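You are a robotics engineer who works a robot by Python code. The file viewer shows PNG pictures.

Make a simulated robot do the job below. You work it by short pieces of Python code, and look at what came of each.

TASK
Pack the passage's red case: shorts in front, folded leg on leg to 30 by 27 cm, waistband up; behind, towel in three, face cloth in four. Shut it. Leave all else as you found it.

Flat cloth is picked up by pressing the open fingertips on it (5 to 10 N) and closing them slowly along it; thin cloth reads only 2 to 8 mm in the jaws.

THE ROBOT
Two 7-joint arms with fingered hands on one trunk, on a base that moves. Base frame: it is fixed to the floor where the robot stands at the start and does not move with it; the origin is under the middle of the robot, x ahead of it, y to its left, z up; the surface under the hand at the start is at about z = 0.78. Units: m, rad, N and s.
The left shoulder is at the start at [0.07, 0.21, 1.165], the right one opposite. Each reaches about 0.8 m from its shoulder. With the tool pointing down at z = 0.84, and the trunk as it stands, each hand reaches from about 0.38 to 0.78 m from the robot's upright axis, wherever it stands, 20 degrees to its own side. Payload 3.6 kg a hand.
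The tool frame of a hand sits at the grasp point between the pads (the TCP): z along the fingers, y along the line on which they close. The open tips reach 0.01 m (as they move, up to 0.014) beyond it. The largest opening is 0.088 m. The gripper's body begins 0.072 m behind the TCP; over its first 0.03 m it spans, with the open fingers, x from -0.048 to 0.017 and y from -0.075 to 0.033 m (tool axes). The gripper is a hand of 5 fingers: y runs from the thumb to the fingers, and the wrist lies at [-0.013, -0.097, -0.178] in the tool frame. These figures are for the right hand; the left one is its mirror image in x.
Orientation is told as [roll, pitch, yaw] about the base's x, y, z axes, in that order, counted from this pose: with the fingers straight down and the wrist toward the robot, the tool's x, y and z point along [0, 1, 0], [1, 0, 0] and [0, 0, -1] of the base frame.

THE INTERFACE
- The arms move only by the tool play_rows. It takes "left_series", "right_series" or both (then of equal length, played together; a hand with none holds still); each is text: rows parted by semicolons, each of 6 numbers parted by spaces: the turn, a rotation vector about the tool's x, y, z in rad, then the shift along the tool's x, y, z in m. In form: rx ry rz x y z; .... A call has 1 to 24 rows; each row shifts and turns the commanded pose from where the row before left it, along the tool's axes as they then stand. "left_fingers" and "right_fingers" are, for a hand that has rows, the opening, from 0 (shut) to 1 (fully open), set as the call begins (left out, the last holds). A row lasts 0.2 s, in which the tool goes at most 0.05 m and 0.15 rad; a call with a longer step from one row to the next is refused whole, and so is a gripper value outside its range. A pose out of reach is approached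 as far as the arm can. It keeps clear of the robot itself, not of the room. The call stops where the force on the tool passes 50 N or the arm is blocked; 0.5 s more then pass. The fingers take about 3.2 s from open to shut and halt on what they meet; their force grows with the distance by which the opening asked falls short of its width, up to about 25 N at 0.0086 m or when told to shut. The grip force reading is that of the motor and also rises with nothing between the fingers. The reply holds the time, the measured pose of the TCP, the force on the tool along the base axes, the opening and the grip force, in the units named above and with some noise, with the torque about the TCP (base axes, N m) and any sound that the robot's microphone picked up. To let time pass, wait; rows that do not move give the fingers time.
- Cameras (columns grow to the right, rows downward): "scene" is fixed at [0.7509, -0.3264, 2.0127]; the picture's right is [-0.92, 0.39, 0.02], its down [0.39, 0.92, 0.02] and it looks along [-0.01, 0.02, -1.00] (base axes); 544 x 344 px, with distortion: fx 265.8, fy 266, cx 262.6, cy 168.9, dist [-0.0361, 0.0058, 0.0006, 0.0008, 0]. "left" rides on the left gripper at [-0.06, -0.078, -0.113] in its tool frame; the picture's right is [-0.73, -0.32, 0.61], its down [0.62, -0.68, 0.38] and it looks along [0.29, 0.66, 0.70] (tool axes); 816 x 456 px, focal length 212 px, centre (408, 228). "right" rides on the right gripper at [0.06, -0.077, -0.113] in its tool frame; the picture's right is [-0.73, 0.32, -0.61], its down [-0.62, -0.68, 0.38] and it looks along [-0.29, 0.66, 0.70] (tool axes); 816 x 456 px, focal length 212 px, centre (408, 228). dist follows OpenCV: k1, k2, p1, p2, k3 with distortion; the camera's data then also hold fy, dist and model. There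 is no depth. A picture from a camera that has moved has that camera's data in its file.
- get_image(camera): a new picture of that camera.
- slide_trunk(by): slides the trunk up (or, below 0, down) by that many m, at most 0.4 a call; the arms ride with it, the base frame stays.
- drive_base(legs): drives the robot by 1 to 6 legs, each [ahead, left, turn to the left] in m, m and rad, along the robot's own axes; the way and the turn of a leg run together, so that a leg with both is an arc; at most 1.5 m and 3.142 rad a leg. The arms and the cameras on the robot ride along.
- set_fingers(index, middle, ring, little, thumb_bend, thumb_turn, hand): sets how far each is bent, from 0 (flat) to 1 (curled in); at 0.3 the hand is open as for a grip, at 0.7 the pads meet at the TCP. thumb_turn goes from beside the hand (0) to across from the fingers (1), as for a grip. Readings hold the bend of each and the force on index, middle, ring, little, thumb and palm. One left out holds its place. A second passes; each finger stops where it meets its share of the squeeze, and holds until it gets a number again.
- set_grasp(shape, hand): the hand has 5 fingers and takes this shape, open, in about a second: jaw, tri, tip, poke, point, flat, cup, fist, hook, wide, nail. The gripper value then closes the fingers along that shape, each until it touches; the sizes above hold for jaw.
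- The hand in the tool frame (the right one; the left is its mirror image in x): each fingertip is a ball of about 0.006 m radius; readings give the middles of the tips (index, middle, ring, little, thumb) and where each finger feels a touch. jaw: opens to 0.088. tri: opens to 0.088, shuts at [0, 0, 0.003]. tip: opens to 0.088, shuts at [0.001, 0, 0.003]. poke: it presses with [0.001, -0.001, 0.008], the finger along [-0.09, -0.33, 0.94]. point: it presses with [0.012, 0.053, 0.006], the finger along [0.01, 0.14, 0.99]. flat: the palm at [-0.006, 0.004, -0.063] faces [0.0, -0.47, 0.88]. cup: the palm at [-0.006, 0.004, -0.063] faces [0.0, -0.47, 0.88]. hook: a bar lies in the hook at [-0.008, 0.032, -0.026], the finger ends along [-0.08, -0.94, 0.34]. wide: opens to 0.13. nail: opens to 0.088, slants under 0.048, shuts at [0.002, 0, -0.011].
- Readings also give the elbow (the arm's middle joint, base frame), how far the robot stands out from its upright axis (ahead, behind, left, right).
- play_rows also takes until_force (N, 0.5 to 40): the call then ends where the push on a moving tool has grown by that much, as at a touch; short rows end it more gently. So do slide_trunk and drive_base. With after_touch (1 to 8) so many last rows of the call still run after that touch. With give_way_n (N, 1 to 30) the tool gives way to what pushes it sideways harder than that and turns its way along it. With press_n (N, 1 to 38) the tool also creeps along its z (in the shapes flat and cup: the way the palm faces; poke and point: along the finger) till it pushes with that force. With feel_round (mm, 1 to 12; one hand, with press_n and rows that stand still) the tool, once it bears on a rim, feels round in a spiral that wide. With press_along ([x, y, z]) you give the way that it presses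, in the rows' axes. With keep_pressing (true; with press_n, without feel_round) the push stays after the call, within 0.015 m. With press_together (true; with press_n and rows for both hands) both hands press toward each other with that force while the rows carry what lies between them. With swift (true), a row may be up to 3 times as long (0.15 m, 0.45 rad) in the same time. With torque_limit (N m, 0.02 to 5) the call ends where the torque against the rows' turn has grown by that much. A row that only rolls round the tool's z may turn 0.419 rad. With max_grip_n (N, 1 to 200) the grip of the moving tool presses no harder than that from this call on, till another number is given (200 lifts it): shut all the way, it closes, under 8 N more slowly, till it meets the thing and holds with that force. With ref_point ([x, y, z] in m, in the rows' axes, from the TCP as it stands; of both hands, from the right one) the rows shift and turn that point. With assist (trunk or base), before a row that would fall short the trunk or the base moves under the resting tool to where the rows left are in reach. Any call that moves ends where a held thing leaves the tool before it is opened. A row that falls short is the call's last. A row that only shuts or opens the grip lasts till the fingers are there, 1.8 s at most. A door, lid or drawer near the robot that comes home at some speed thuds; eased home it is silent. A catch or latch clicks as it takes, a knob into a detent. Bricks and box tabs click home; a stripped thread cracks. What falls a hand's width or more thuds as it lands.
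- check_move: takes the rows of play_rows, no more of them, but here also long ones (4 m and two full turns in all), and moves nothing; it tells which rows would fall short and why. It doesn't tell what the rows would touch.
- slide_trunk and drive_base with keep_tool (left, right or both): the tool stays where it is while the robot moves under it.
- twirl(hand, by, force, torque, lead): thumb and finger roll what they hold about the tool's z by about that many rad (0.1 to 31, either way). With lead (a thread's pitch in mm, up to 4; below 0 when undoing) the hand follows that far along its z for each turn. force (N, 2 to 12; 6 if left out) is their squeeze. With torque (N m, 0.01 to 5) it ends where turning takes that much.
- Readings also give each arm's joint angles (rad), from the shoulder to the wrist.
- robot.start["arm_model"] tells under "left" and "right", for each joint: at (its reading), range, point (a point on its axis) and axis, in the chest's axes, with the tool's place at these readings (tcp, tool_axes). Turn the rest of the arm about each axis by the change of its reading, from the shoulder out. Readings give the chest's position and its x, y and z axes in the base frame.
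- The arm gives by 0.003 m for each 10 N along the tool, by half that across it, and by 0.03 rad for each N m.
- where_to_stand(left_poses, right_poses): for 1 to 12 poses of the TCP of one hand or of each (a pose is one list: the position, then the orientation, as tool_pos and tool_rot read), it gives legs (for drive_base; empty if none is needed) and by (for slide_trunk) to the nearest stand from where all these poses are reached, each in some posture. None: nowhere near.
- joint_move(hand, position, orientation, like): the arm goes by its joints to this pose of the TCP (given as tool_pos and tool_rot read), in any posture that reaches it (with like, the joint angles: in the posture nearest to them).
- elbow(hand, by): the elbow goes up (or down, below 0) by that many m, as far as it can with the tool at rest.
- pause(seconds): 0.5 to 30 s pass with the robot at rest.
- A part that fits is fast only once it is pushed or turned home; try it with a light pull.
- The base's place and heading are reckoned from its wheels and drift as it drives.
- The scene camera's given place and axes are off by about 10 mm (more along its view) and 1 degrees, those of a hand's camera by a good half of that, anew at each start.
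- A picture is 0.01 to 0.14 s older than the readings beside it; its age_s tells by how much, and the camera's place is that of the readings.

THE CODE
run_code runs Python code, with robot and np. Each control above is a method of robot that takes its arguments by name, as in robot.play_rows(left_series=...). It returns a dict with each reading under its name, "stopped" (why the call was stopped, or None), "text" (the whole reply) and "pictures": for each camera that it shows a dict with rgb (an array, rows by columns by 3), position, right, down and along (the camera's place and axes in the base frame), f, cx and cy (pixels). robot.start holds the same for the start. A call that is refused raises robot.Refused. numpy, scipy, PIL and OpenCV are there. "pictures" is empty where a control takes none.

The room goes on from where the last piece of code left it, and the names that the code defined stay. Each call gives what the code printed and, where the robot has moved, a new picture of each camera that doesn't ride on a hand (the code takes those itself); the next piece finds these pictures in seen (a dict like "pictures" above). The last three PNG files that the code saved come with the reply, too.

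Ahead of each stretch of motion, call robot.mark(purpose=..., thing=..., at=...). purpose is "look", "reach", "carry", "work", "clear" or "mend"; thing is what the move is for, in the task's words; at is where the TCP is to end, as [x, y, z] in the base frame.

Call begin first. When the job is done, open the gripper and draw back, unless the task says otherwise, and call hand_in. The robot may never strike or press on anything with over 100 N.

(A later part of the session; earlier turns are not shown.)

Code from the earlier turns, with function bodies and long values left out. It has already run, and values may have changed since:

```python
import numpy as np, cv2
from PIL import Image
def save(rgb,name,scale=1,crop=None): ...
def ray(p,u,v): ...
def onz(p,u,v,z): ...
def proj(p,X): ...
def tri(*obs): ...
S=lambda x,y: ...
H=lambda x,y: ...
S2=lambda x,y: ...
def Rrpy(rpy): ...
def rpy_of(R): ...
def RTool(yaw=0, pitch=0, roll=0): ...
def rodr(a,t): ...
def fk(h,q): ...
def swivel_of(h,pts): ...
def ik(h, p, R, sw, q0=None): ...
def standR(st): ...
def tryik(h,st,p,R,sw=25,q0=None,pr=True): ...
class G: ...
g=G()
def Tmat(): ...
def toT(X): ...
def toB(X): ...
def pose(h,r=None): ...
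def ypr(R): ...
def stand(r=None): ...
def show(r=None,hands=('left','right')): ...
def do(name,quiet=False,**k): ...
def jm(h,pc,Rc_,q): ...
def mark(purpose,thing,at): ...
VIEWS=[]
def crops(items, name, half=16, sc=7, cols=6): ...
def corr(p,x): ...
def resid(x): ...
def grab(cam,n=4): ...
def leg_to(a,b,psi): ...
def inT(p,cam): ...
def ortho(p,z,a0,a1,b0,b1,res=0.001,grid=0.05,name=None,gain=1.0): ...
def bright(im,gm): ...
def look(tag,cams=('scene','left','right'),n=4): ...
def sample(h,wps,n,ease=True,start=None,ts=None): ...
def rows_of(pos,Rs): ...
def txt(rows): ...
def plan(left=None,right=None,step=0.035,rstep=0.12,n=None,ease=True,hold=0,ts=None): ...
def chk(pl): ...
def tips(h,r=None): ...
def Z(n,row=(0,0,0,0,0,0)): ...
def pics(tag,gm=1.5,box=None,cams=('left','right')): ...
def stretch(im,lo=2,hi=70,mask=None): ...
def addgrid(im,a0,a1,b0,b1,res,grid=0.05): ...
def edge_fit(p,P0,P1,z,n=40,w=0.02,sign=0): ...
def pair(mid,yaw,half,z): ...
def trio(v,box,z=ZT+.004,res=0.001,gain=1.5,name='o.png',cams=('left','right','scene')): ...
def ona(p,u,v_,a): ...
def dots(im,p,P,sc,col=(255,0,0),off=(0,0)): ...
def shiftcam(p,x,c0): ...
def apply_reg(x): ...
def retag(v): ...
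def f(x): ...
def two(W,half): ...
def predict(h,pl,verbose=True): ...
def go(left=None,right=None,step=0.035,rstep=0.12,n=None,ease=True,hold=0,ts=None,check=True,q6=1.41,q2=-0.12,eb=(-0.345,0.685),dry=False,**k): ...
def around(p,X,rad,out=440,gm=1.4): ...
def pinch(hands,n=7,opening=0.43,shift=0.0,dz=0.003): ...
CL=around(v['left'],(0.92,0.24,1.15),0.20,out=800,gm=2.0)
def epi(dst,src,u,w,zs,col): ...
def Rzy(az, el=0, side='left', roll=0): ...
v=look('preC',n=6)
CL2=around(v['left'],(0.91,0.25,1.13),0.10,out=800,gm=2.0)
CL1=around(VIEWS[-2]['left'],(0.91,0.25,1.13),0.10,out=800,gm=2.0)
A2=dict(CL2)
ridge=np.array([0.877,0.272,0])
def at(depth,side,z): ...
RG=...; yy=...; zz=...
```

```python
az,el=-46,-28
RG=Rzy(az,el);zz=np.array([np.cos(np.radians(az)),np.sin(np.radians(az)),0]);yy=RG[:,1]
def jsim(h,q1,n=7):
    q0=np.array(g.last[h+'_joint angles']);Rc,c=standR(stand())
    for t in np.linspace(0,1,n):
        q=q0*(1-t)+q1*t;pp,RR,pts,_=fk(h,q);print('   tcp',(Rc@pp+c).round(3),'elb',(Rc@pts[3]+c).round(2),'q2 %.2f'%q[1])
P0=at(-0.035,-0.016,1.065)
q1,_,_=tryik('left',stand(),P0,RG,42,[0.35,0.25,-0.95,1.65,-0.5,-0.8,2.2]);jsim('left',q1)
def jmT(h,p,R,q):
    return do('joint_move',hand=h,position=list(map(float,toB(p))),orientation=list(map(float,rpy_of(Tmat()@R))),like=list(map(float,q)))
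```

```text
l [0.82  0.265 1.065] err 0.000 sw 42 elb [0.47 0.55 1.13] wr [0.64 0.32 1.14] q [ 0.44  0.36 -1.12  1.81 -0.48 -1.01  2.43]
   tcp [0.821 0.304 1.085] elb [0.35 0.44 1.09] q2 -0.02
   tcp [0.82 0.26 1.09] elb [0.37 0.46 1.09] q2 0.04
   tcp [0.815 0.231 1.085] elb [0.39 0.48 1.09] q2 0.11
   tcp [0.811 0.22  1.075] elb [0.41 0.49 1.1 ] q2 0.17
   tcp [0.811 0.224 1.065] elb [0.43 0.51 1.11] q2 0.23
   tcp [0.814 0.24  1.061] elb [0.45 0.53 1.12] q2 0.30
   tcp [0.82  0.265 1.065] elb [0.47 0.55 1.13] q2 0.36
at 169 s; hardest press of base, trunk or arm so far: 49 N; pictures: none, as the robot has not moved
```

```python
jmT('left',P0,RG,q1)
v=look('preC2',n=6)
CL3=around(v['left'],(0.89,0.25,1.09),0.09,out=800,gm=2.0)
print(tips('left'),v['left']['position'])
A3=dict(CL3);A3['rgb']=CL3['rgb'].copy()
for src,(u,w),col in ((CL,(385,487),(255,0,0)),(CL,(452,552),(0,0,255))): epi(A3,src,u,w,np.arange(0.32,0.47,0.02),col)
epi(A3,CL2,392,570,np.arange(0.16,0.25,0.02),(255,0,255))
Image.fromarray(A3['rgb']).save('c.png');save(bright(v['left']['rgb'],1.7),'l.png',1.5)
```

```text
t 170.7 stopped: None stand [0.301 0.234 7.753 1.393]
  l [0.8197 0.265  1.0648] [ 43.9   0.1 -61.9] F [ 0.4 -2.2 -1.2] w 0.0481 gf 0.1 ff [0.0, 0.0, 0.1, 0.0, 0.0, 0.0] 
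     elb [0.47  0.558 1.137] sw 44 q [ 0.48  0.38 -1.16  1.82 -0.48 -1.03  2.47]
  r [0.9212 0.2691 1.3265] [19.4 57.6  0.5] F [0.8 0.4 0. ] w 0.0 gf 25.0 ff [0.0, 0.0, 0.1, 0.0, 0.0, 0.1] 
     elb [0.59  0.01  1.156] sw 26 q [ 0.59  0.21 -0.53  1.99 -0.22 -0.88  0.59]
  > hardest press of base, trunk or arm so far: 49 N | stops so far: 1
[[0.8443 0.2828 1.068 ]
 [0.8402 0.2873 1.0552]
 [0.8348 0.2938 1.0445]
 [0.826  0.3061 1.0379]
 [0.7993 0.2415 1.0634]] [0.7201 0.2626 1.1603]
at 171 s; hardest press of base, trunk or arm so far: 49 N; pictures: scene, c.png, l.png
```

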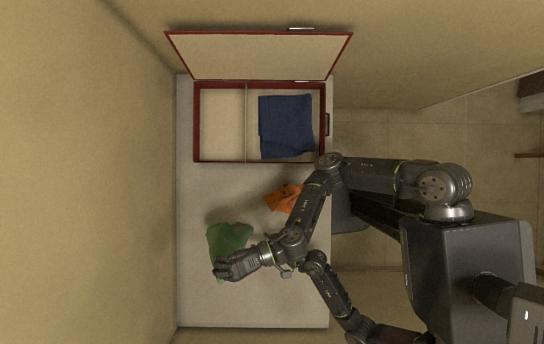

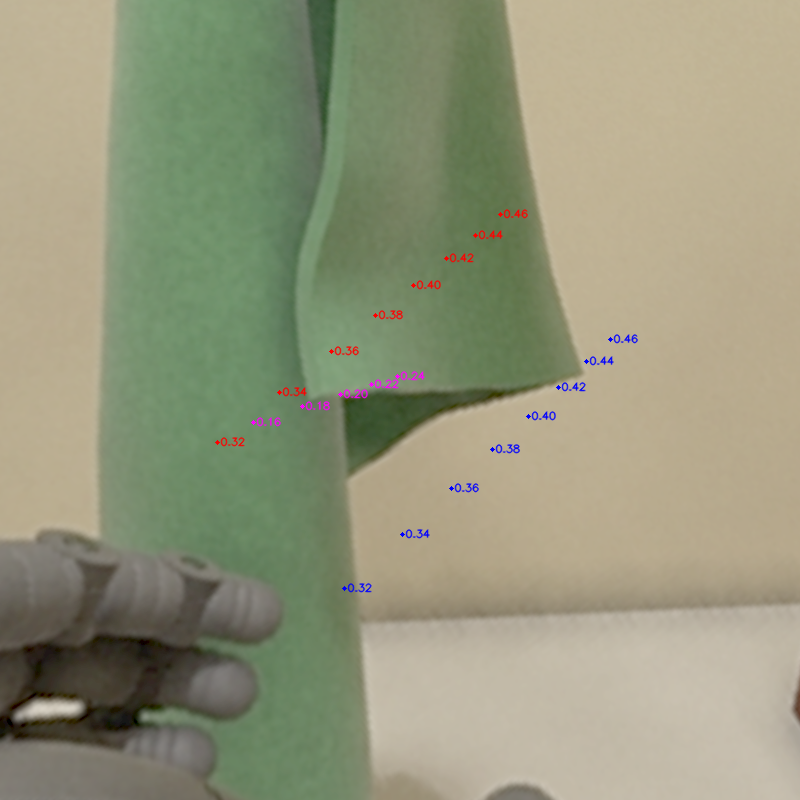

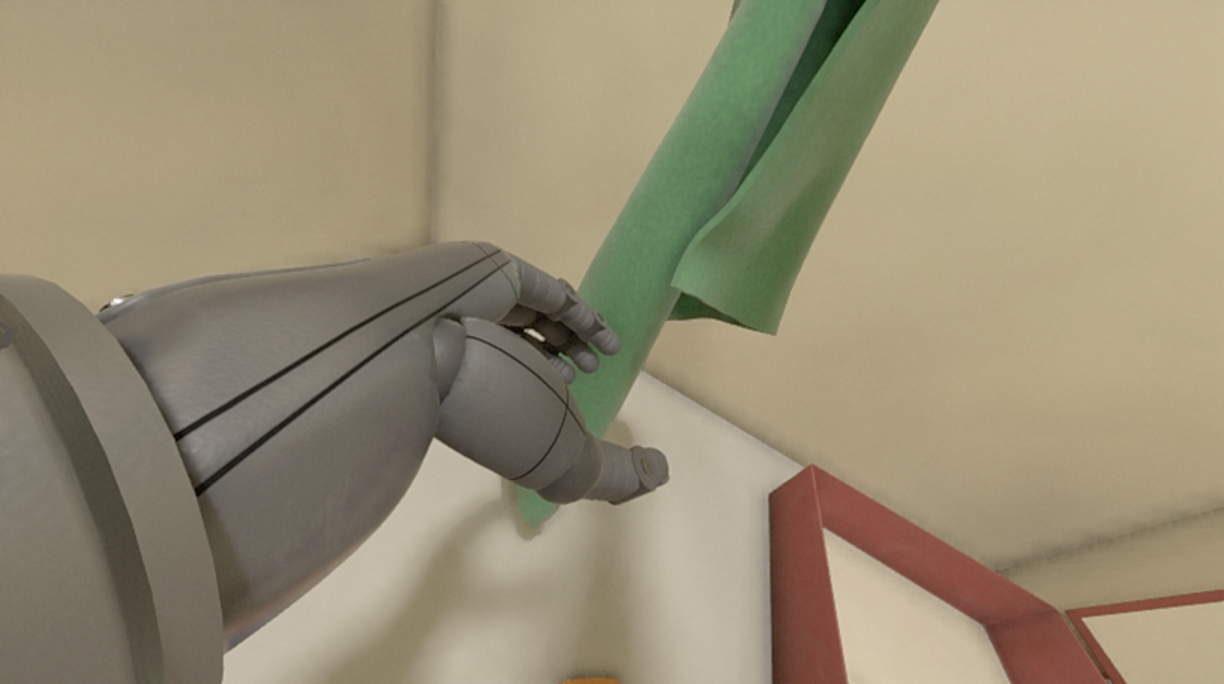

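```python
Va,Vb,Vc=VIEWS[-2]['left'],VIEWS[-1]['left'],VIEWS[-3]['left']
Ea=around(Va,(0.90,0.26,1.17),0.10,out=700,gm=2.0);Eb=around(Vb,(0.90,0.26,1.17),0.10,out=700,gm=2.0)
def ticks(E,az_pt=(0.90,0.26)):
    im=E['rgb'].copy()
    for x in range(0,700,50): cv2.line(im,(x,0),(x,8),(255,0,0),1);cv2.putText(im,str(x),(x,20),0,0.35,(255,0,0),1);cv2.line(im,(0,x),(8,x),(255,0,0),1);cv2.putText(im,str(x),(10,x+4),0,0.35,(255,0,0),1)
    return im
Image.fromarray(np.hstack([ticks(Ea),ticks(Eb)])).save('c.png')
def slit(E,row):
    g_=E['rgb'][row-2:row+3].astype(float).mean(0);l=g_[:,1];dark=np.where((l<105)&(g_[:,1]>g_[:,0]+3))[0]
    return (dark.min(),dark.max()) if len(dark)>2 else None
for E in (Ea,Eb): print([(r,slit(E,r)) for r in range(100,500,50)])
```

```text
[(100, (np.int64(288), np.int64(352))), (150, (np.int64(293), np.int64(356))), (200, (np.int64(300), np.int64(355))), (250, (np.int64(305), np.int64(356))), (300, (np.int64(311), np.int64(357))), (350, (np.int64(315), np.int64(359))), (400, (np.int64(321), np.int64(358))), (450, (np.int64(325), np.int64(357)))]
[(100, None), (150, None), (200, (np.int64(329), np.int64(352))), (250, (np.int64(316), np.int64(348))), (300, (np.int64(319), np.int64(344))), (350, (np.int64(324), np.int64(341))), (400, (np.int64(327), np.int64(336))), (450, None)]
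at 171 s; hardest press of base, trunk or arm so far: 49 N; pictures: c.png
```

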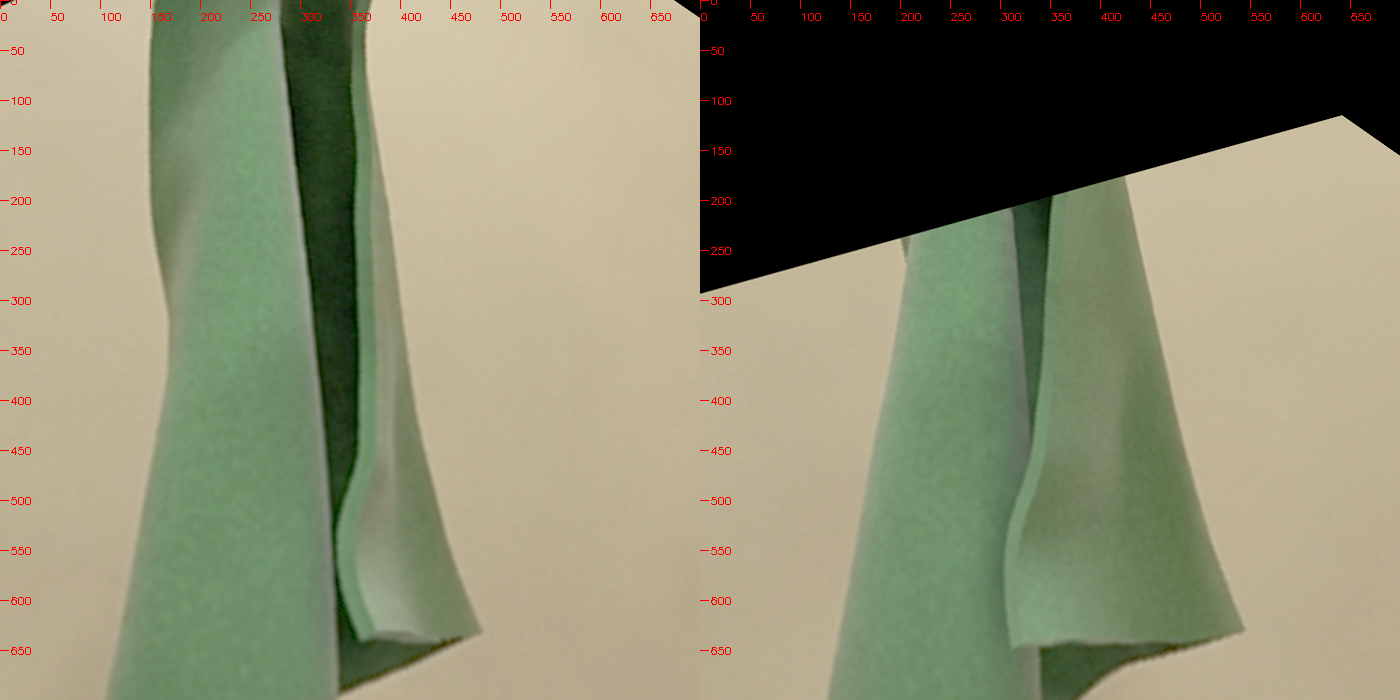

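```python
for row,ua,ub,ta,tb in ((230,356,350,303,314),(300,357,345,311,319),(370,359,340,317,325),(450,358,329,325,330),(520,337,308,332,335),(640,363,313,337,340)):
    print(row,'edge',tri((Ea,ua,row),(Eb,ub,row)),'tube',tri((Ea,ta,row),(Eb,tb,row))[0])
```

```text
230 edge (array([0.895 , 0.26  , 1.2036]), [0.0002, 0.0002]) tube [0.911  0.2707 1.2071]
300 edge (array([0.891 , 0.2613, 1.1829]), [0.0002, 0.0002]) tube [0.908  0.269  1.1852]
370 edge (array([0.8867, 0.2626, 1.1633]), [0.0005, 0.0005]) tube [0.9075 0.2672 1.1644]
450 edge (array([0.8811, 0.2653, 1.1426]), [0.0009, 0.0009]) tube [0.9045 0.2657 1.1412]
520 edge (array([0.882 , 0.2706, 1.125 ]), [0.0007, 0.0007]) tube [0.9023 0.2642 1.1218]
640 edge (array([0.8706, 0.2687, 1.0992]), [0.0013, 0.0013]) tube [0.9009 0.2629 1.0893]
at 171 s; hardest press of base, trunk or arm so far: 49 N; pictures: none, as the robot has not moved
```

```python
CAMT={'left':np.array([-0.06,-0.078,-0.113]),'right':np.array([0.06,-0.077,-0.113])};WR={'left':np.array([0.013,-0.097,-0.178]),'right':np.array([-0.013,-0.097,-0.178])}
def blobs(h,p,R):
    s_=1 if h=='right' else -1
    return [(p+R@CAMT[h],0.022),(p+R@WR[h],0.058),(p+R@np.array([-0.013*s_,-0.06,-0.13]),0.045),(p+R@np.array([-0.013*s_,-0.01,-0.085]),0.04),(p+R@np.array([-0.013*s_,0.0,-0.03]),0.03)]
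def gap(pl_,Rl,pr_,Rr): return min(np.linalg.norm(a-b)-ra-rb for a,ra in blobs('left',pl_,Rl) for b,rb in blobs('right',pr_,Rr))
def tcp_for_tip(tip,R,yo): return np.array(tip)-R@np.array([-0.005,yo,0.003])
dirn=np.array([np.cos(np.radians(-36)),np.sin(np.radians(-36)),0]);mid=np.array([0.897,0.2675,1.197])
R1=Rzy(-42,-8);R2=Rzy(-44,-26)
WP=[(tcp_for_tip(mid-0.04*dirn,R1,0.041),R1),(tcp_for_tip(mid+0.024*dirn,R1,0.041),R1),(tcp_for_tip((0.905,0.252,1.122),R2,0.041),R2)]
for p,R in WP:
    print('gap %.3f'%gap(p,R,*pose('right')))
    for sw in (20,35): tryik('left',stand(),p,R,sw,g.last['left_joint angles'])
go(left=WP,step=0.012,dry=True)
```

```text
gap 0.036
l [0.834 0.263 1.192] err 0.000 sw 20 elb [0.43 0.49 1.1 ] wr [0.64 0.31 1.2 ] q [ 0.26  0.17 -0.79  1.97 -0.63 -0.87  2.33]
l [0.834 0.263 1.192] err 0.000 sw 35 elb [0.47 0.54 1.13] wr [0.64 0.31 1.2 ] q [ 0.43  0.3  -0.98  1.97 -0.63 -1.    2.56]
gap 0.010
l [0.886 0.225 1.192] err 0.000 sw 20 elb [0.48 0.46 1.12] wr [0.69 0.27 1.2 ] q [ 0.41  0.03 -0.81  1.71 -0.67 -0.83  2.39]
l [0.886 0.225 1.192] err 0.000 sw 35 elb [0.51 0.5  1.14] wr [0.69 0.27 1.2 ] q [ 0.56  0.15 -1.    1.71 -0.63 -0.95  2.6 ]
gap 0.046
l [0.873 0.226 1.119] err 0.000 sw 20 elb [0.47 0.46 1.12] wr [0.69 0.27 1.19] q [ 0.38  0.04 -0.83  1.68 -0.48 -0.96  2.1 ]
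l [0.873 0.226 1.119] err 0.000 sw 35 elb [0.51 0.5  1.14] wr [0.69 0.27 1.19] q [ 0.54  0.15 -1.02  1.68 -0.43 -1.05  2.31]
 pred l q6 max 1.10 q2 min 0.18 q4 1.69..2.01 elb b 0.50..0.56 zmin 1.14 sw end 42 q end [ 0.62  0.2  -1.12  1.69 -0.4  -1.09  2.41]
check: every row is in reach
dry []
at 171 s; hardest press of base, trunk or arm so far: 49 N; pictures: scene
```

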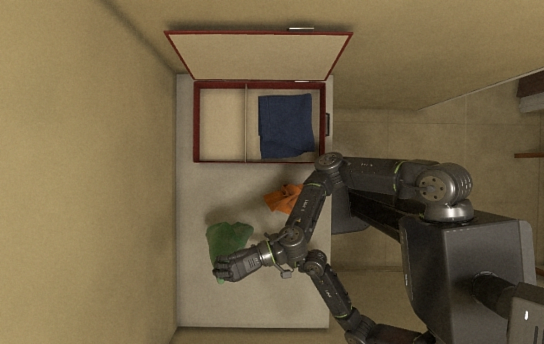

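```python
mid=np.array([0.896,0.2675,1.190])
go(left=[(tcp_for_tip(mid-0.035*dirn,R1,0.041),R1)],step=0.02,left_fingers=0.8,until_force=6)
v=look('preC3',n=6)
print(tips('left'),v['left']['position'])
E3=around(v['left'],(0.89,0.265,1.17),0.08,out=800,gm=2.0)
for X in ((0.895,0.26,1.2036),(0.891,0.2613,1.1829),(0.8867,0.2626,1.1633),(0.8811,0.2653,1.1426),(0.8706,0.2687,1.0992)): cv2.circle(E3['rgb'],tuple(np.int32(proj(E3,np.array(X))[0])),3,(255,0,0),-1)
for t in (0,0.02,0.035,0.06): cv2.circle(E3['rgb'],tuple(np.int32(proj(E3,tips('left')[0]+t*dirn)[0])),3,(0,0,255),-1)
Image.fromarray(E3['rgb']).save('c.png');save(bright(v['right']['rgb'],1.7),'r.png',1.5)
```

```text
pred l q6 max 1.03 q2 min 0.32 q4 1.83..1.95 elb b 0.54..0.56 zmin 1.14 sw end 39 q end [ 0.48  0.32 -1.05  1.95 -0.64 -1.03  2.63]
check: every row is in reach
t 176.8 stopped: None stand [0.301 0.233 7.753 1.394]
  l [0.8376 0.2601 1.1856] [ 48.  -0. -82.] F [ 0.8 -2.5 -1.4] w 0.0722 gf 0.1 ff [0.0, 0.0, 0.0, 0.0, 0.0, 0.1] 
     elb [0.477 0.543 1.134] sw 38 q [ 0.47  0.32 -1.04  1.95 -0.64 -1.02  2.62]
  r [0.9213 0.269  1.3264] [19.4 57.6  0.5] F [ 0.8  1.  -0.4] w 0.0 gf 24.9 ff [0.0, 0.0, 0.0, 0.0, 0.0, 0.0] 
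     elb [0.59  0.01  1.157] sw 26 q [ 0.59  0.21 -0.53  1.99 -0.22 -0.88  0.59]
  > left joints allow a turn about the tool's z of: [5.76, -1.222] | hardest press of base, trunk or arm so far: 49 N | stops so far: 1
[[0.8685 0.288  1.1895]
 [0.8661 0.2896 1.176 ]
 [0.8624 0.2925 1.1628]
 [0.8511 0.3005 1.1519]
 [0.8118 0.2271 1.1855]] [0.7171 0.2694 1.2521]
at 177 s; hardest press of base, trunk or arm so far: 49 N; pictures: scene, c.png, r.png
```

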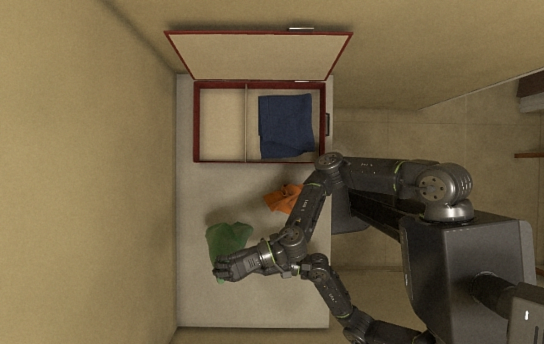

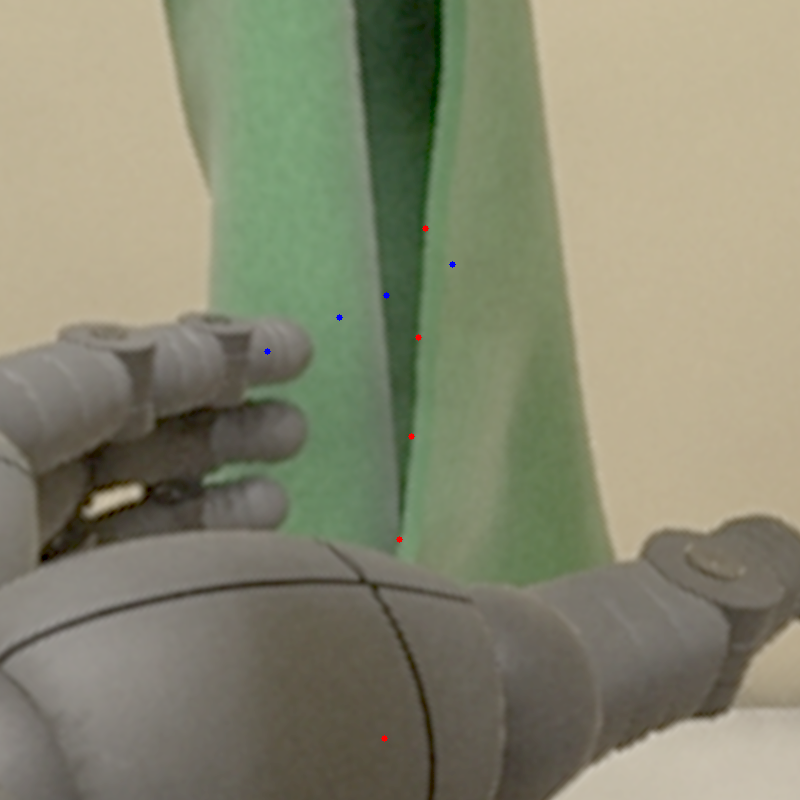

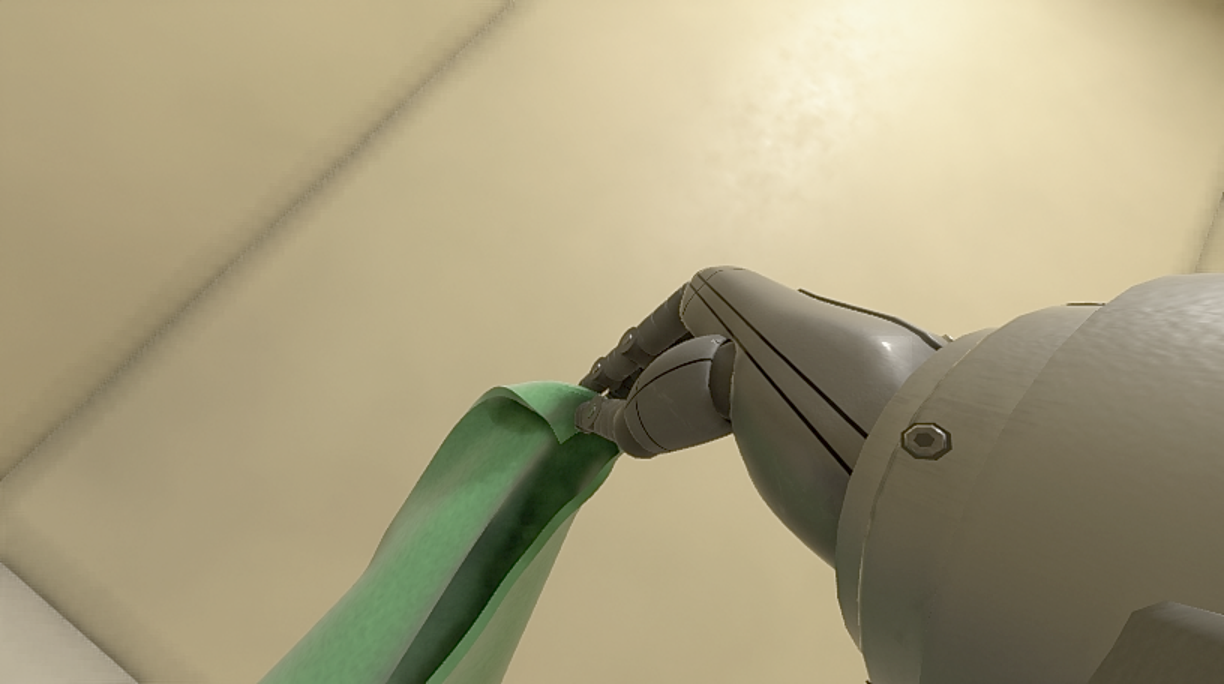

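```python
go(left=[(tcp_for_tip(mid+0.025*dirn,R1,0.041),R1)],step=0.006,until_force=6)
v=look('inC',n=6)
print(tips('left'))
E3=around(v['left'],(0.90,0.255,1.17),0.08,out=800,gm=2.0)
Image.fromarray(E3['rgb']).save('c.png');save(bright(v['left']['rgb'],1.7),'l.png',1.5)
```

```text
pred l q6 max 1.02 q2 min 0.17 q4 1.71..1.94 elb b 0.50..0.54 zmin 1.14 sw end 37 q end [ 0.57  0.17 -1.04  1.71 -0.64 -0.97  2.64]
check: every row is in reach
t 180.5 stopped: None stand [0.301 0.233 7.753 1.394]
  l [0.8858 0.2255 1.1854] [ 48.  -0. -82.] F [ 0.9 -3.1 -1.4] w 0.0722 gf 0.2 ff [0.1, 0.0, 0.0, 0.0, 0.1, 0.0] 
     elb [0.514 0.503 1.146] sw 38 q [ 0.58  0.18 -1.05  1.71 -0.64 -0.97  2.65]
  r [0.9214 0.2687 1.3263] [19.4 57.6  0.5] F [0.9 0.8 0.1] w 0.0 gf 25.1 ff [0.0, 0.0, 0.0, 0.0, 0.0, 0.0] 
     elb [0.59  0.01  1.156] sw 26 q [ 0.59  0.21 -0.53  1.99 -0.22 -0.88  0.59]
  > left joints allow a turn about the tool's z of: [4.712, -0.873] | hardest press of base, trunk or arm so far: 49 N | stops so far: 1
[[0.9166 0.2534 1.1893]
 [0.9142 0.2549 1.1758]
 [0.9105 0.2578 1.1626]
 [0.8992 0.2658 1.1517]
 [0.86   0.1924 1.1853]]
at 183 s; hardest press of base, trunk or arm so far: 49 N; pictures: scene, c.png, l.png
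```

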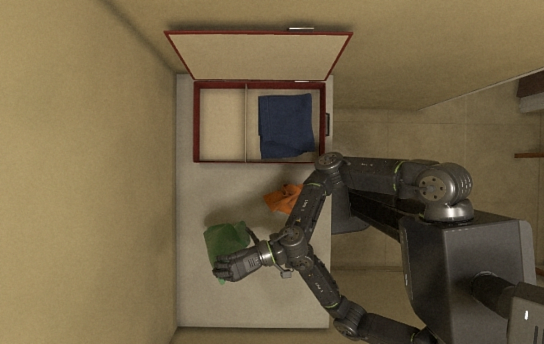

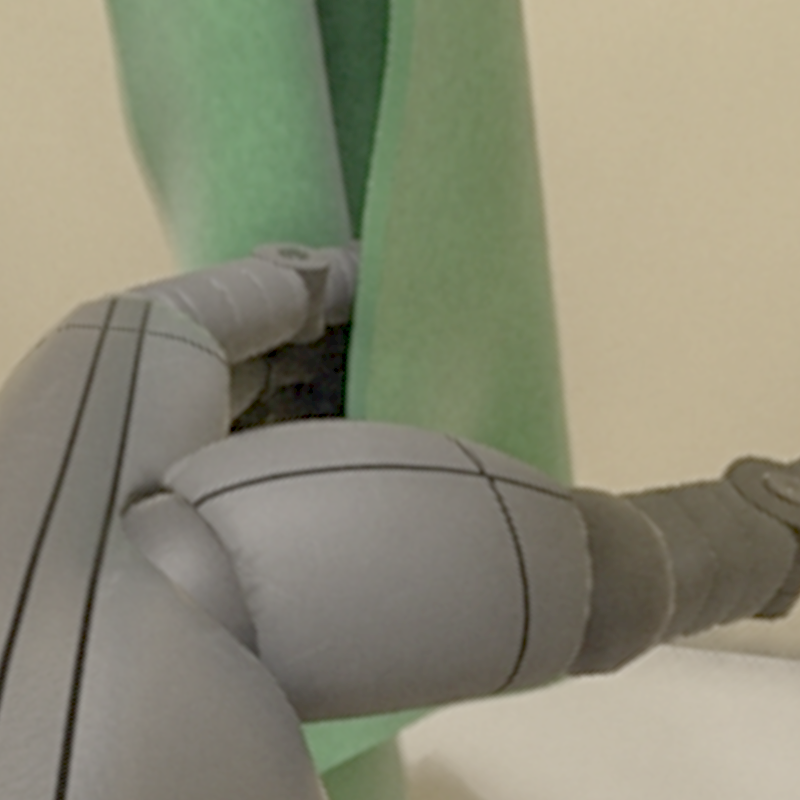

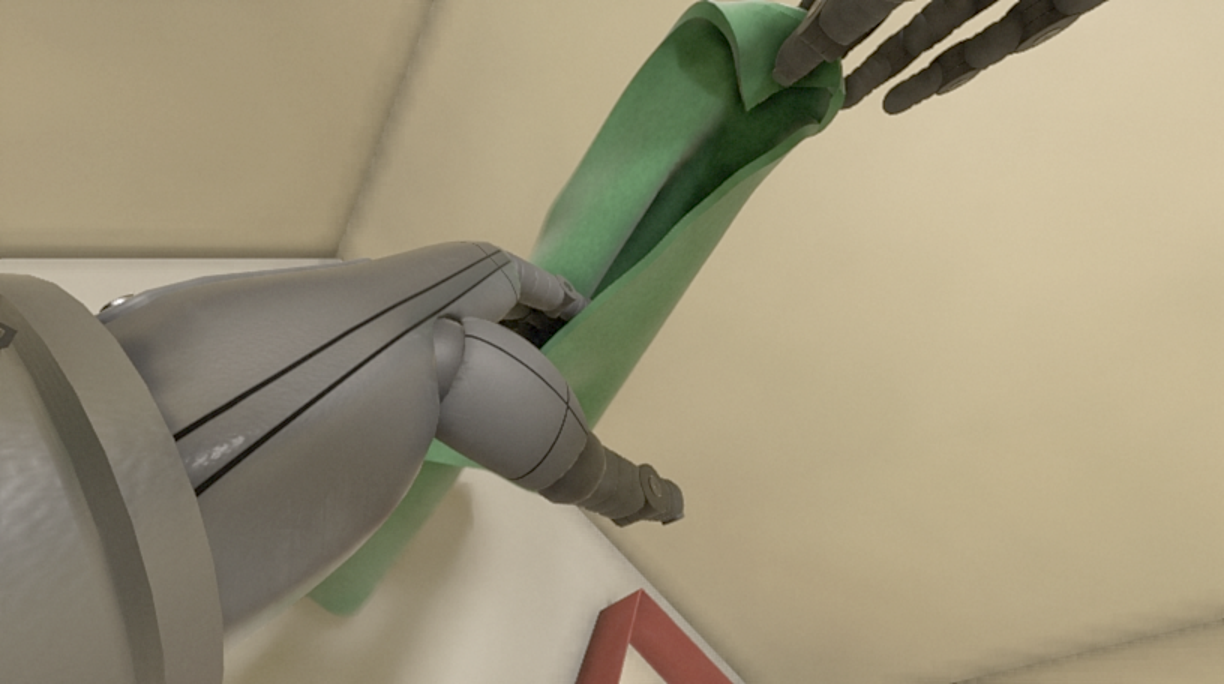

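```python
R2=Rzy(-44,-24)
go(left=[(tcp_for_tip((0.903,0.249,1.122),R2,0.026),R2)],step=0.007,left_fingers=0.45)
v=look('inC2',n=6)
print(tips('left'))
E3=around(v['left'],(0.895,0.25,1.115),0.06,out=800,gm=2.0)
Image.fromarray(E3['rgb']).save('c.png');save(bright(v['left']['rgb'],1.7),'l.png',1.5)
```

```text
pred l q6 max 1.04 q2 min 0.18 q4 1.67..1.71 elb b 0.50..0.52 zmin 1.15 sw end 43 q end [ 0.62  0.21 -1.11  1.67 -0.42 -1.04  2.45]
check: every row is in reach
t 187.1 stopped: None stand [0.301 0.233 7.753 1.394]
  l [0.8815 0.2337 1.1189] [ 46.2  -0.2 -66.1] F [ 1.  -2.1 -0.4] w 0.0389 gf 0.2 ff [0.0, 0.1, 0.0, 0.0, 0.0, 0.0] 
     elb [0.517 0.514 1.151] sw 42 q [ 0.61  0.21 -1.1   1.67 -0.42 -1.04  2.45]
  r [0.9214 0.2688 1.3264] [19.4 57.6  0.5] F [0.8 1.  0. ] w 0.0 gf 24.8 ff [0.1, 0.0, 0.0, 0.0, 0.1, 0.1] 
     elb [0.59  0.01  1.156] sw 26 q [ 0.59  0.21 -0.53  1.99 -0.22 -0.88  0.59]
  > left joints allow a turn about the tool's z of: [4.014, -1.222] | hardest press of base, trunk or arm so far: 49 N | stops so far: 1
[[0.9027 0.2492 1.1215]
 [0.899  0.2518 1.1085]
 [0.8931 0.2587 1.0977]
 [0.8838 0.27   1.091 ]
 [0.8639 0.2118 1.1185]]
at 189 s; hardest press of base, trunk or arm so far: 49 N; pictures: scene, c.png, l.png
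```

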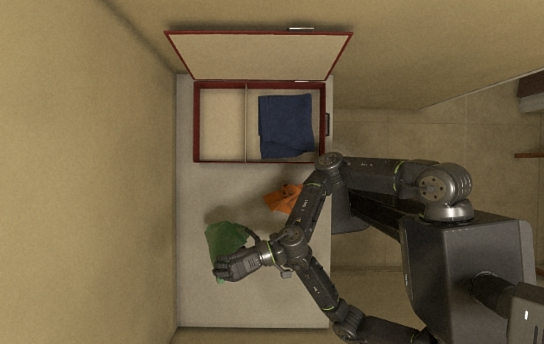

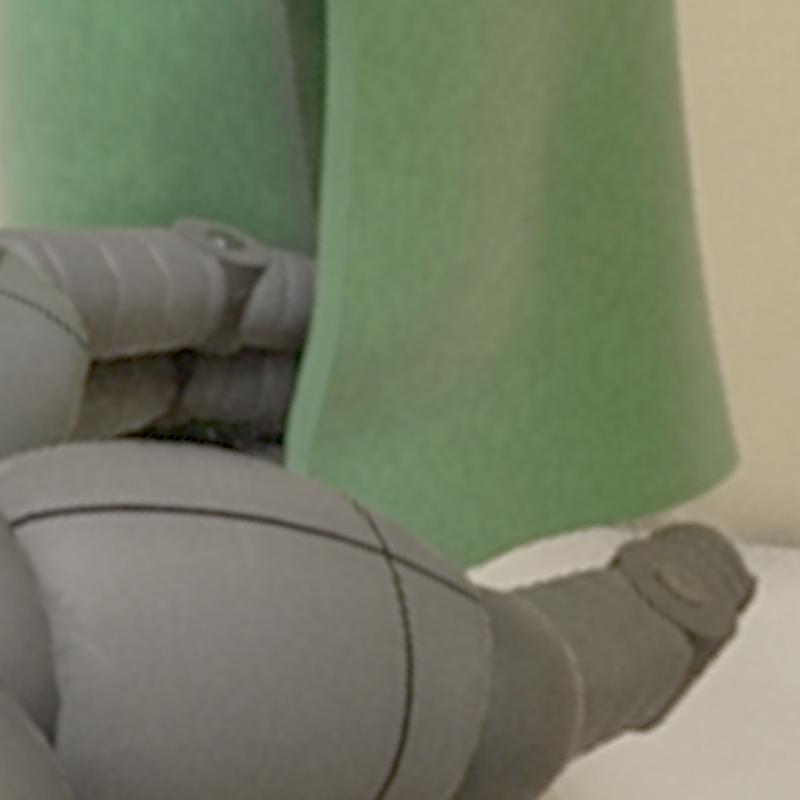

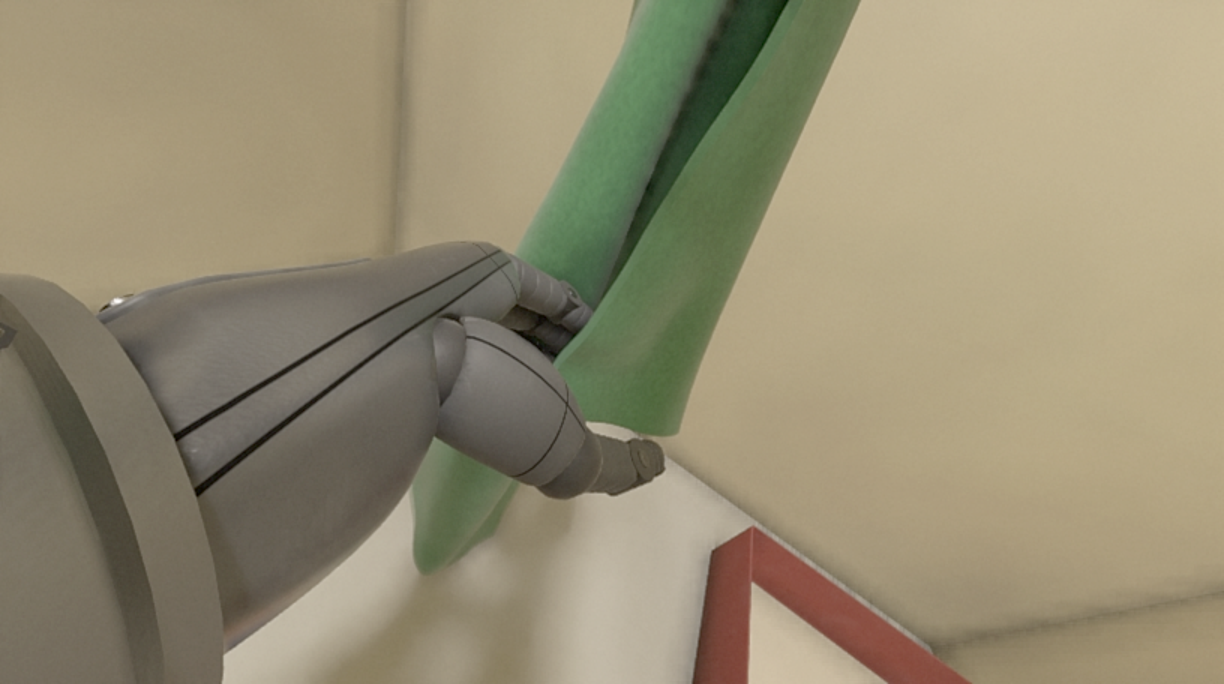

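```python
do('play_rows',left_series=Z(8,(0,0,0,0,0.0015,0))+'; '+Z(3),left_fingers=0,quiet=True)
p,R=pose('left');print(p,g.last['left_grip_width'],g.last['left_fingertips'])
mark('work','towel',(0.87,0.47,1.28))
go(left=[(p+np.array([-0.035,0.03,0.012]),Rzy(-42,-26))],step=0.01)
v=pics('gotC',gm=1.7)
```

```text
[0.8897 0.2428 1.1188] 0.0 [[-0.0057, 0.005, 0.0033], [0.0101, 0.0037, 0.0036], [0.0226, -0.001, 0.001], [0.0362, 0.0017, -0.0102], [0.0018, -0.0061, 0.0046]]
 pred l q6 max 1.15 q2 min 0.24 q4 1.68..1.86 elb b 0.52..0.55 zmin 1.15 sw end 44 q end [ 0.57  0.33 -1.08  1.86 -0.37 -1.15  2.39]
check: every row is in reach
t 192.8 stopped: None stand [0.301 0.234 7.753 1.394]
  l [0.8549 0.2727 1.1313] [ 47.7   0.1 -64.1] F [ 1.4 -2.5 -0.6] w 0.0 gf 24.9 ff [0.0, 0.1, 0.0, 0.1, 0.0, 0.0] 
     elb [0.501 0.55  1.152] sw 44 q [ 0.58  0.34 -1.09  1.86 -0.36 -1.14  2.4 ]
  r [0.9211 0.2692 1.3263] [19.4 57.6  0.5] F [ 0.7  1.  -0.3] w 0.0 gf 25.4 ff [0.1, 0.0, 0.0, 0.0, 0.1, 0.0] 
     elb [0.59  0.01  1.157] sw 26 q [ 0.59  0.21 -0.53  1.99 -0.22 -0.88  0.59]
  > left joints allow a turn about the tool's z of: [3.84, -0.524] | hardest press of base, trunk or arm so far: 49 N | stops so far: 1
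at 195 s; hardest press of base, trunk or arm so far: 49 N; pictures: scene, l.png, r.png
```

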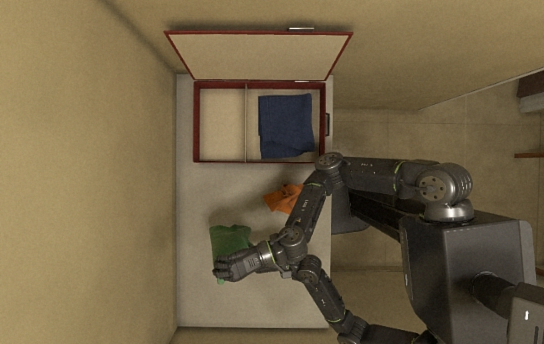

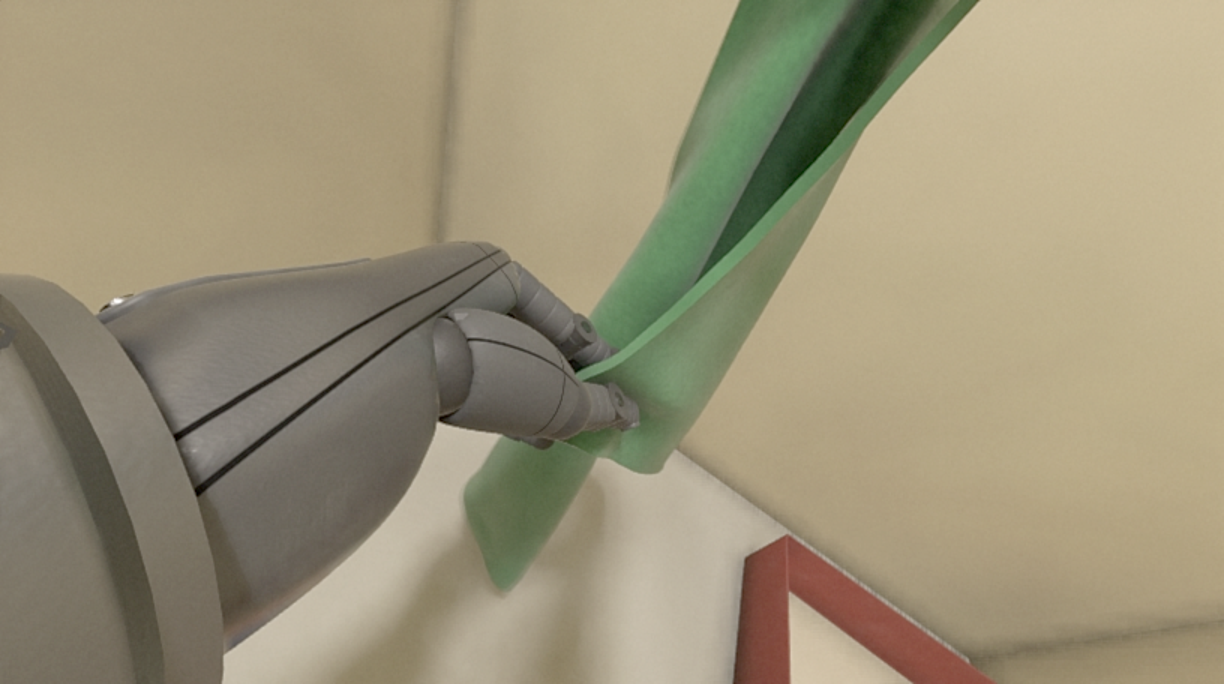

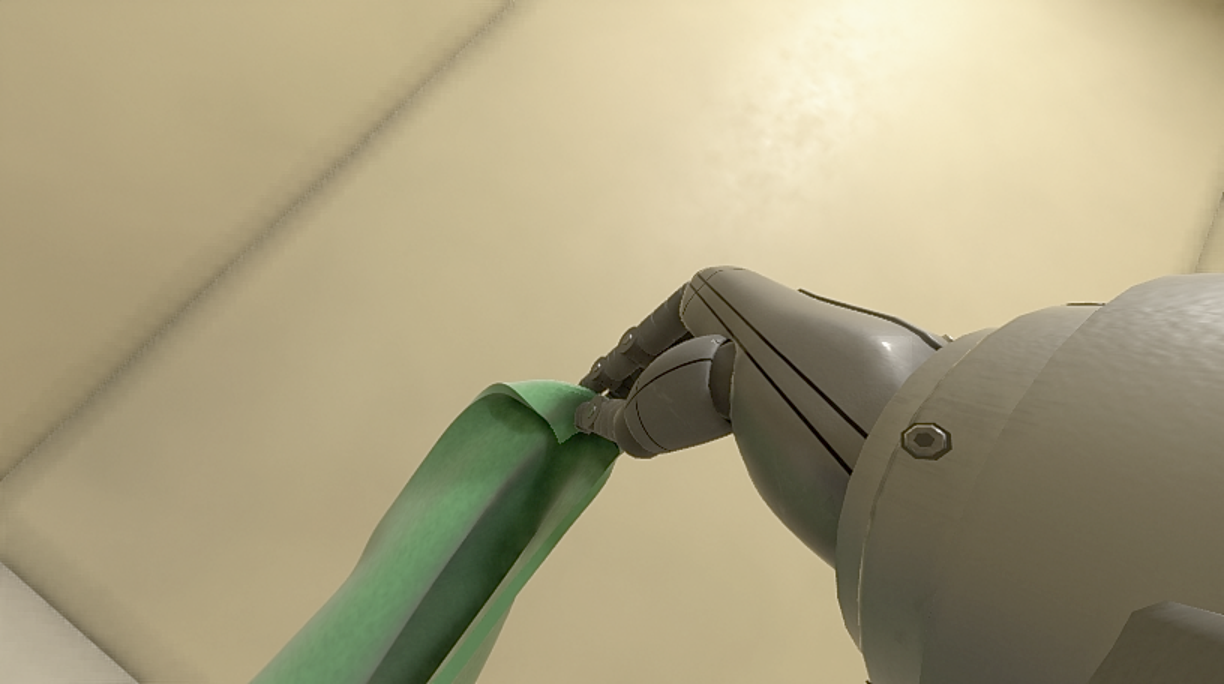

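```python
def gaps(L_,R_,ts,n=12):
    a,Ra=sample('left',L_,n,ts=ts);b,Rb=sample('right',R_,n,ts=ts)
    print(' gap',np.round([gap(a[i],Ra[i],b[i],Rb[i]) for i in range(n+1)],3),'\n dist',np.linalg.norm(a-b,axis=1).round(3))
ts=np.array([.5,1])
L_=[((0.83,0.355,1.185),Rzy(-35,-28,roll=35)),((0.85,0.385,1.285),RTool(-18,58))]
R_=[((0.90,0.225,1.315),Rzy(18,-27,'right',roll=-45)),((0.877,0.187,1.285),Rzy(14,-18,'right',roll=-8))]
print(ypr(R_[0][1]),ypr(R_[1][1]),ypr(L_[0][1]),R_[1][1][:,1],L_[0][1][:,1])
gaps(L_,R_,ts);go(L_,R_,ts=ts,step=0.016,rstep=0.1,dry=True)
```

```text
[-47.6  39.1  54.2] [-73.5   7.6  71.8] [ 36.8  30.4 -57. ] [ 0.2813 -0.9504  0.1324] [0.6904 0.5166 0.5064]
 gap [0.048 0.052 0.054 0.056 0.057 0.058 0.058 0.057 0.057 0.057 0.058 0.059 0.061] 
 dist [0.206 0.204 0.202 0.2   0.199 0.198 0.197 0.195 0.193 0.193 0.195 0.197 0.2  ]
 pred l q6 max 1.14 q2 min 0.36 q4 1.88..2.16 elb b 0.56..0.70 zmin 1.15 sw end 79 q end [ 1.04  0.91 -1.3   2.16 -0.43 -0.75  1.6 ]
 pred r q6 max 0.98 q2 min -0.53 q4 2.00..2.07 elb b 0.02..0.20 zmin 1.12 sw end -27 q end [ 0.17 -0.53 -0.25  2.07 -1.18 -0.98  1.69]
check: every row is in reach
dry ['left elbow', 'right q2 -0.53']
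at 196 s; hardest press of base, trunk or arm so far: 49 N; pictures: scene
```

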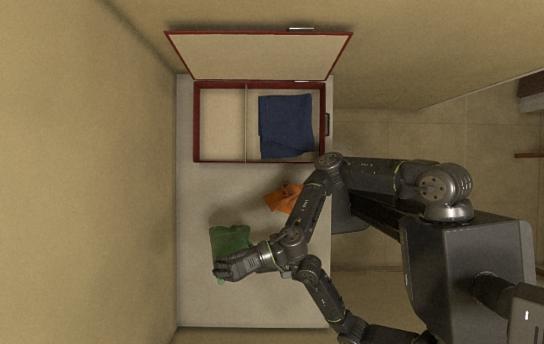

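```python
do('elbow',hand='right',by=0.08)
L_=[((0.835,0.355,1.185),Rzy(-38,-28,roll=5)),((0.85,0.385,1.285),Rzy(-32,-25,roll=15))]
R_=[((0.90,0.225,1.315),Rzy(20,-27,'right',roll=-50)),((0.877,0.187,1.285),Rzy(18,-20,'right',roll=-15))]
gaps(L_,R_,ts);go(L_,R_,ts=ts,step=0.016,rstep=0.1,dry=True)
```

```text
t 197.3 stopped: None stand [0.301 0.233 7.753 1.393]
  l [0.8549 0.2725 1.1312] [ 47.7   0.1 -64. ] F [ 1.2 -2.5 -0.5] w 0.0 gf 24.8 ff [0.1, 0.0, 0.0, 0.0, 0.1, 0.1] 
     elb [0.501 0.55  1.151] sw 44 q [ 0.58  0.34 -1.09  1.86 -0.36 -1.14  2.39]
  r [0.9218 0.2685 1.3264] [19.3 57.8  0.5] F [0.5 0.9 0.1] w 0.0 gf 24.8 ff [0.0, 0.0, 0.1, 0.1, 0.0, 0.1] 
     elb [ 0.638 -0.067  1.233] sw 55 q [ 0.89  0.52 -0.94  1.99 -0.28 -0.99  1.12]
  > hardest press of base, trunk or arm so far: 49 N | stops so far: 1
 gap [0.048 0.047 0.046 0.046 0.047 0.049 0.051 0.054 0.056 0.06  0.063 0.067 0.071] 
 dist [0.206 0.204 0.202 0.2   0.198 0.196 0.195 0.193 0.192 0.192 0.194 0.197 0.2  ]
 pred l q6 max 1.34 q2 min 0.36 q4 1.89..2.21 elb b 0.56..0.64 zmin 1.15 sw end 56 q end [ 0.77  0.62 -0.92  2.21 -0.14 -1.34  2.17]
 pred r q6 max 1.52 q2 min 0.15 q4 2.00..2.12 elb b -0.07..0.03 zmin 1.13 sw end 22 q end [ 0.44  0.15 -0.63  2.12 -0.82 -1.52  1.94]
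check: every row is in reach
dry ['right q6 1.52']
at 198 s; hardest press of base, trunk or arm so far: 49 N; pictures: scene
```

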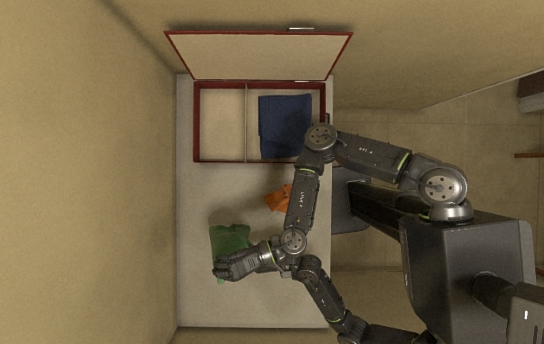

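```python
L_=[((0.835,0.355,1.185),Rzy(-38,-28,roll=5)),((0.855,0.375,1.28),Rzy(-34,-22,roll=15))]
R_=[((0.905,0.22,1.31),Rzy(23,-24,'right',roll=-50)),((0.885,0.178,1.28),Rzy(25,-12,'right',roll=-20))]
gaps(L_,R_,ts);go(L_,R_,ts=ts,step=0.016,rstep=0.1)
do('pause',seconds=1.0,quiet=True)
v=pics('stretchT',gm=1.6,box=(0.6,1.25,0.0,0.8))
```

```text
gap [0.048 0.046 0.045 0.045 0.047 0.051 0.053 0.059 0.066 0.073 0.08  0.087 0.092] 
 dist [0.206 0.204 0.201 0.199 0.198 0.198 0.197 0.195 0.193 0.193 0.194 0.197 0.199]
 pred l q6 max 1.25 q2 min 0.36 q4 1.89..2.19 elb b 0.56..0.63 zmin 1.15 sw end 55 q end [ 0.74  0.61 -0.93  2.18 -0.2  -1.25  2.21]
 pred r q6 max 1.21 q2 min 0.28 q4 2.00..2.14 elb b -0.07..-0.02 zmin 1.12 sw end 26 q end [ 0.34  0.28 -0.59  2.14 -0.81 -1.21  2.06]
check: every row is in reach
t 202.1 stopped: None stand [0.301 0.234 7.753 1.393]
  l [0.8549 0.3754 1.2794] [ 50.4  13.7 -67.3] F [ 0.6 -4.  -1.7] w 0.0 gf 25.3 ff [0.2, 0.0, 0.0, 0.0, 0.0, 0.0] 
     elb [0.508 0.633 1.211] sw 55 q [ 0.75  0.61 -0.94  2.18 -0.19 -1.25  2.22]
  r [0.8848 0.1782 1.2807] [-60.6  19.8  77.2] F [-0.3  2.7  0.7] w 0.0 gf 24.8 ff [0.1, 0.1, 0.0, 0.0, 0.0, 0.0] 
     elb [ 0.527 -0.018  1.12 ] sw 25 q [ 0.34  0.28 -0.58  2.13 -0.8  -1.2   2.05]
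  > left joints allow a turn about the tool's z of: [1.396, -0.175] | right joints allow a turn about the tool's z of: [0.524, -3.316] | hardest press of base, trunk or arm so far: 49 N | stops so far: 1
at 205 s; hardest press of base, trunk or arm so far: 49 N; pictures: scene, l.png, r.png, o.png
```

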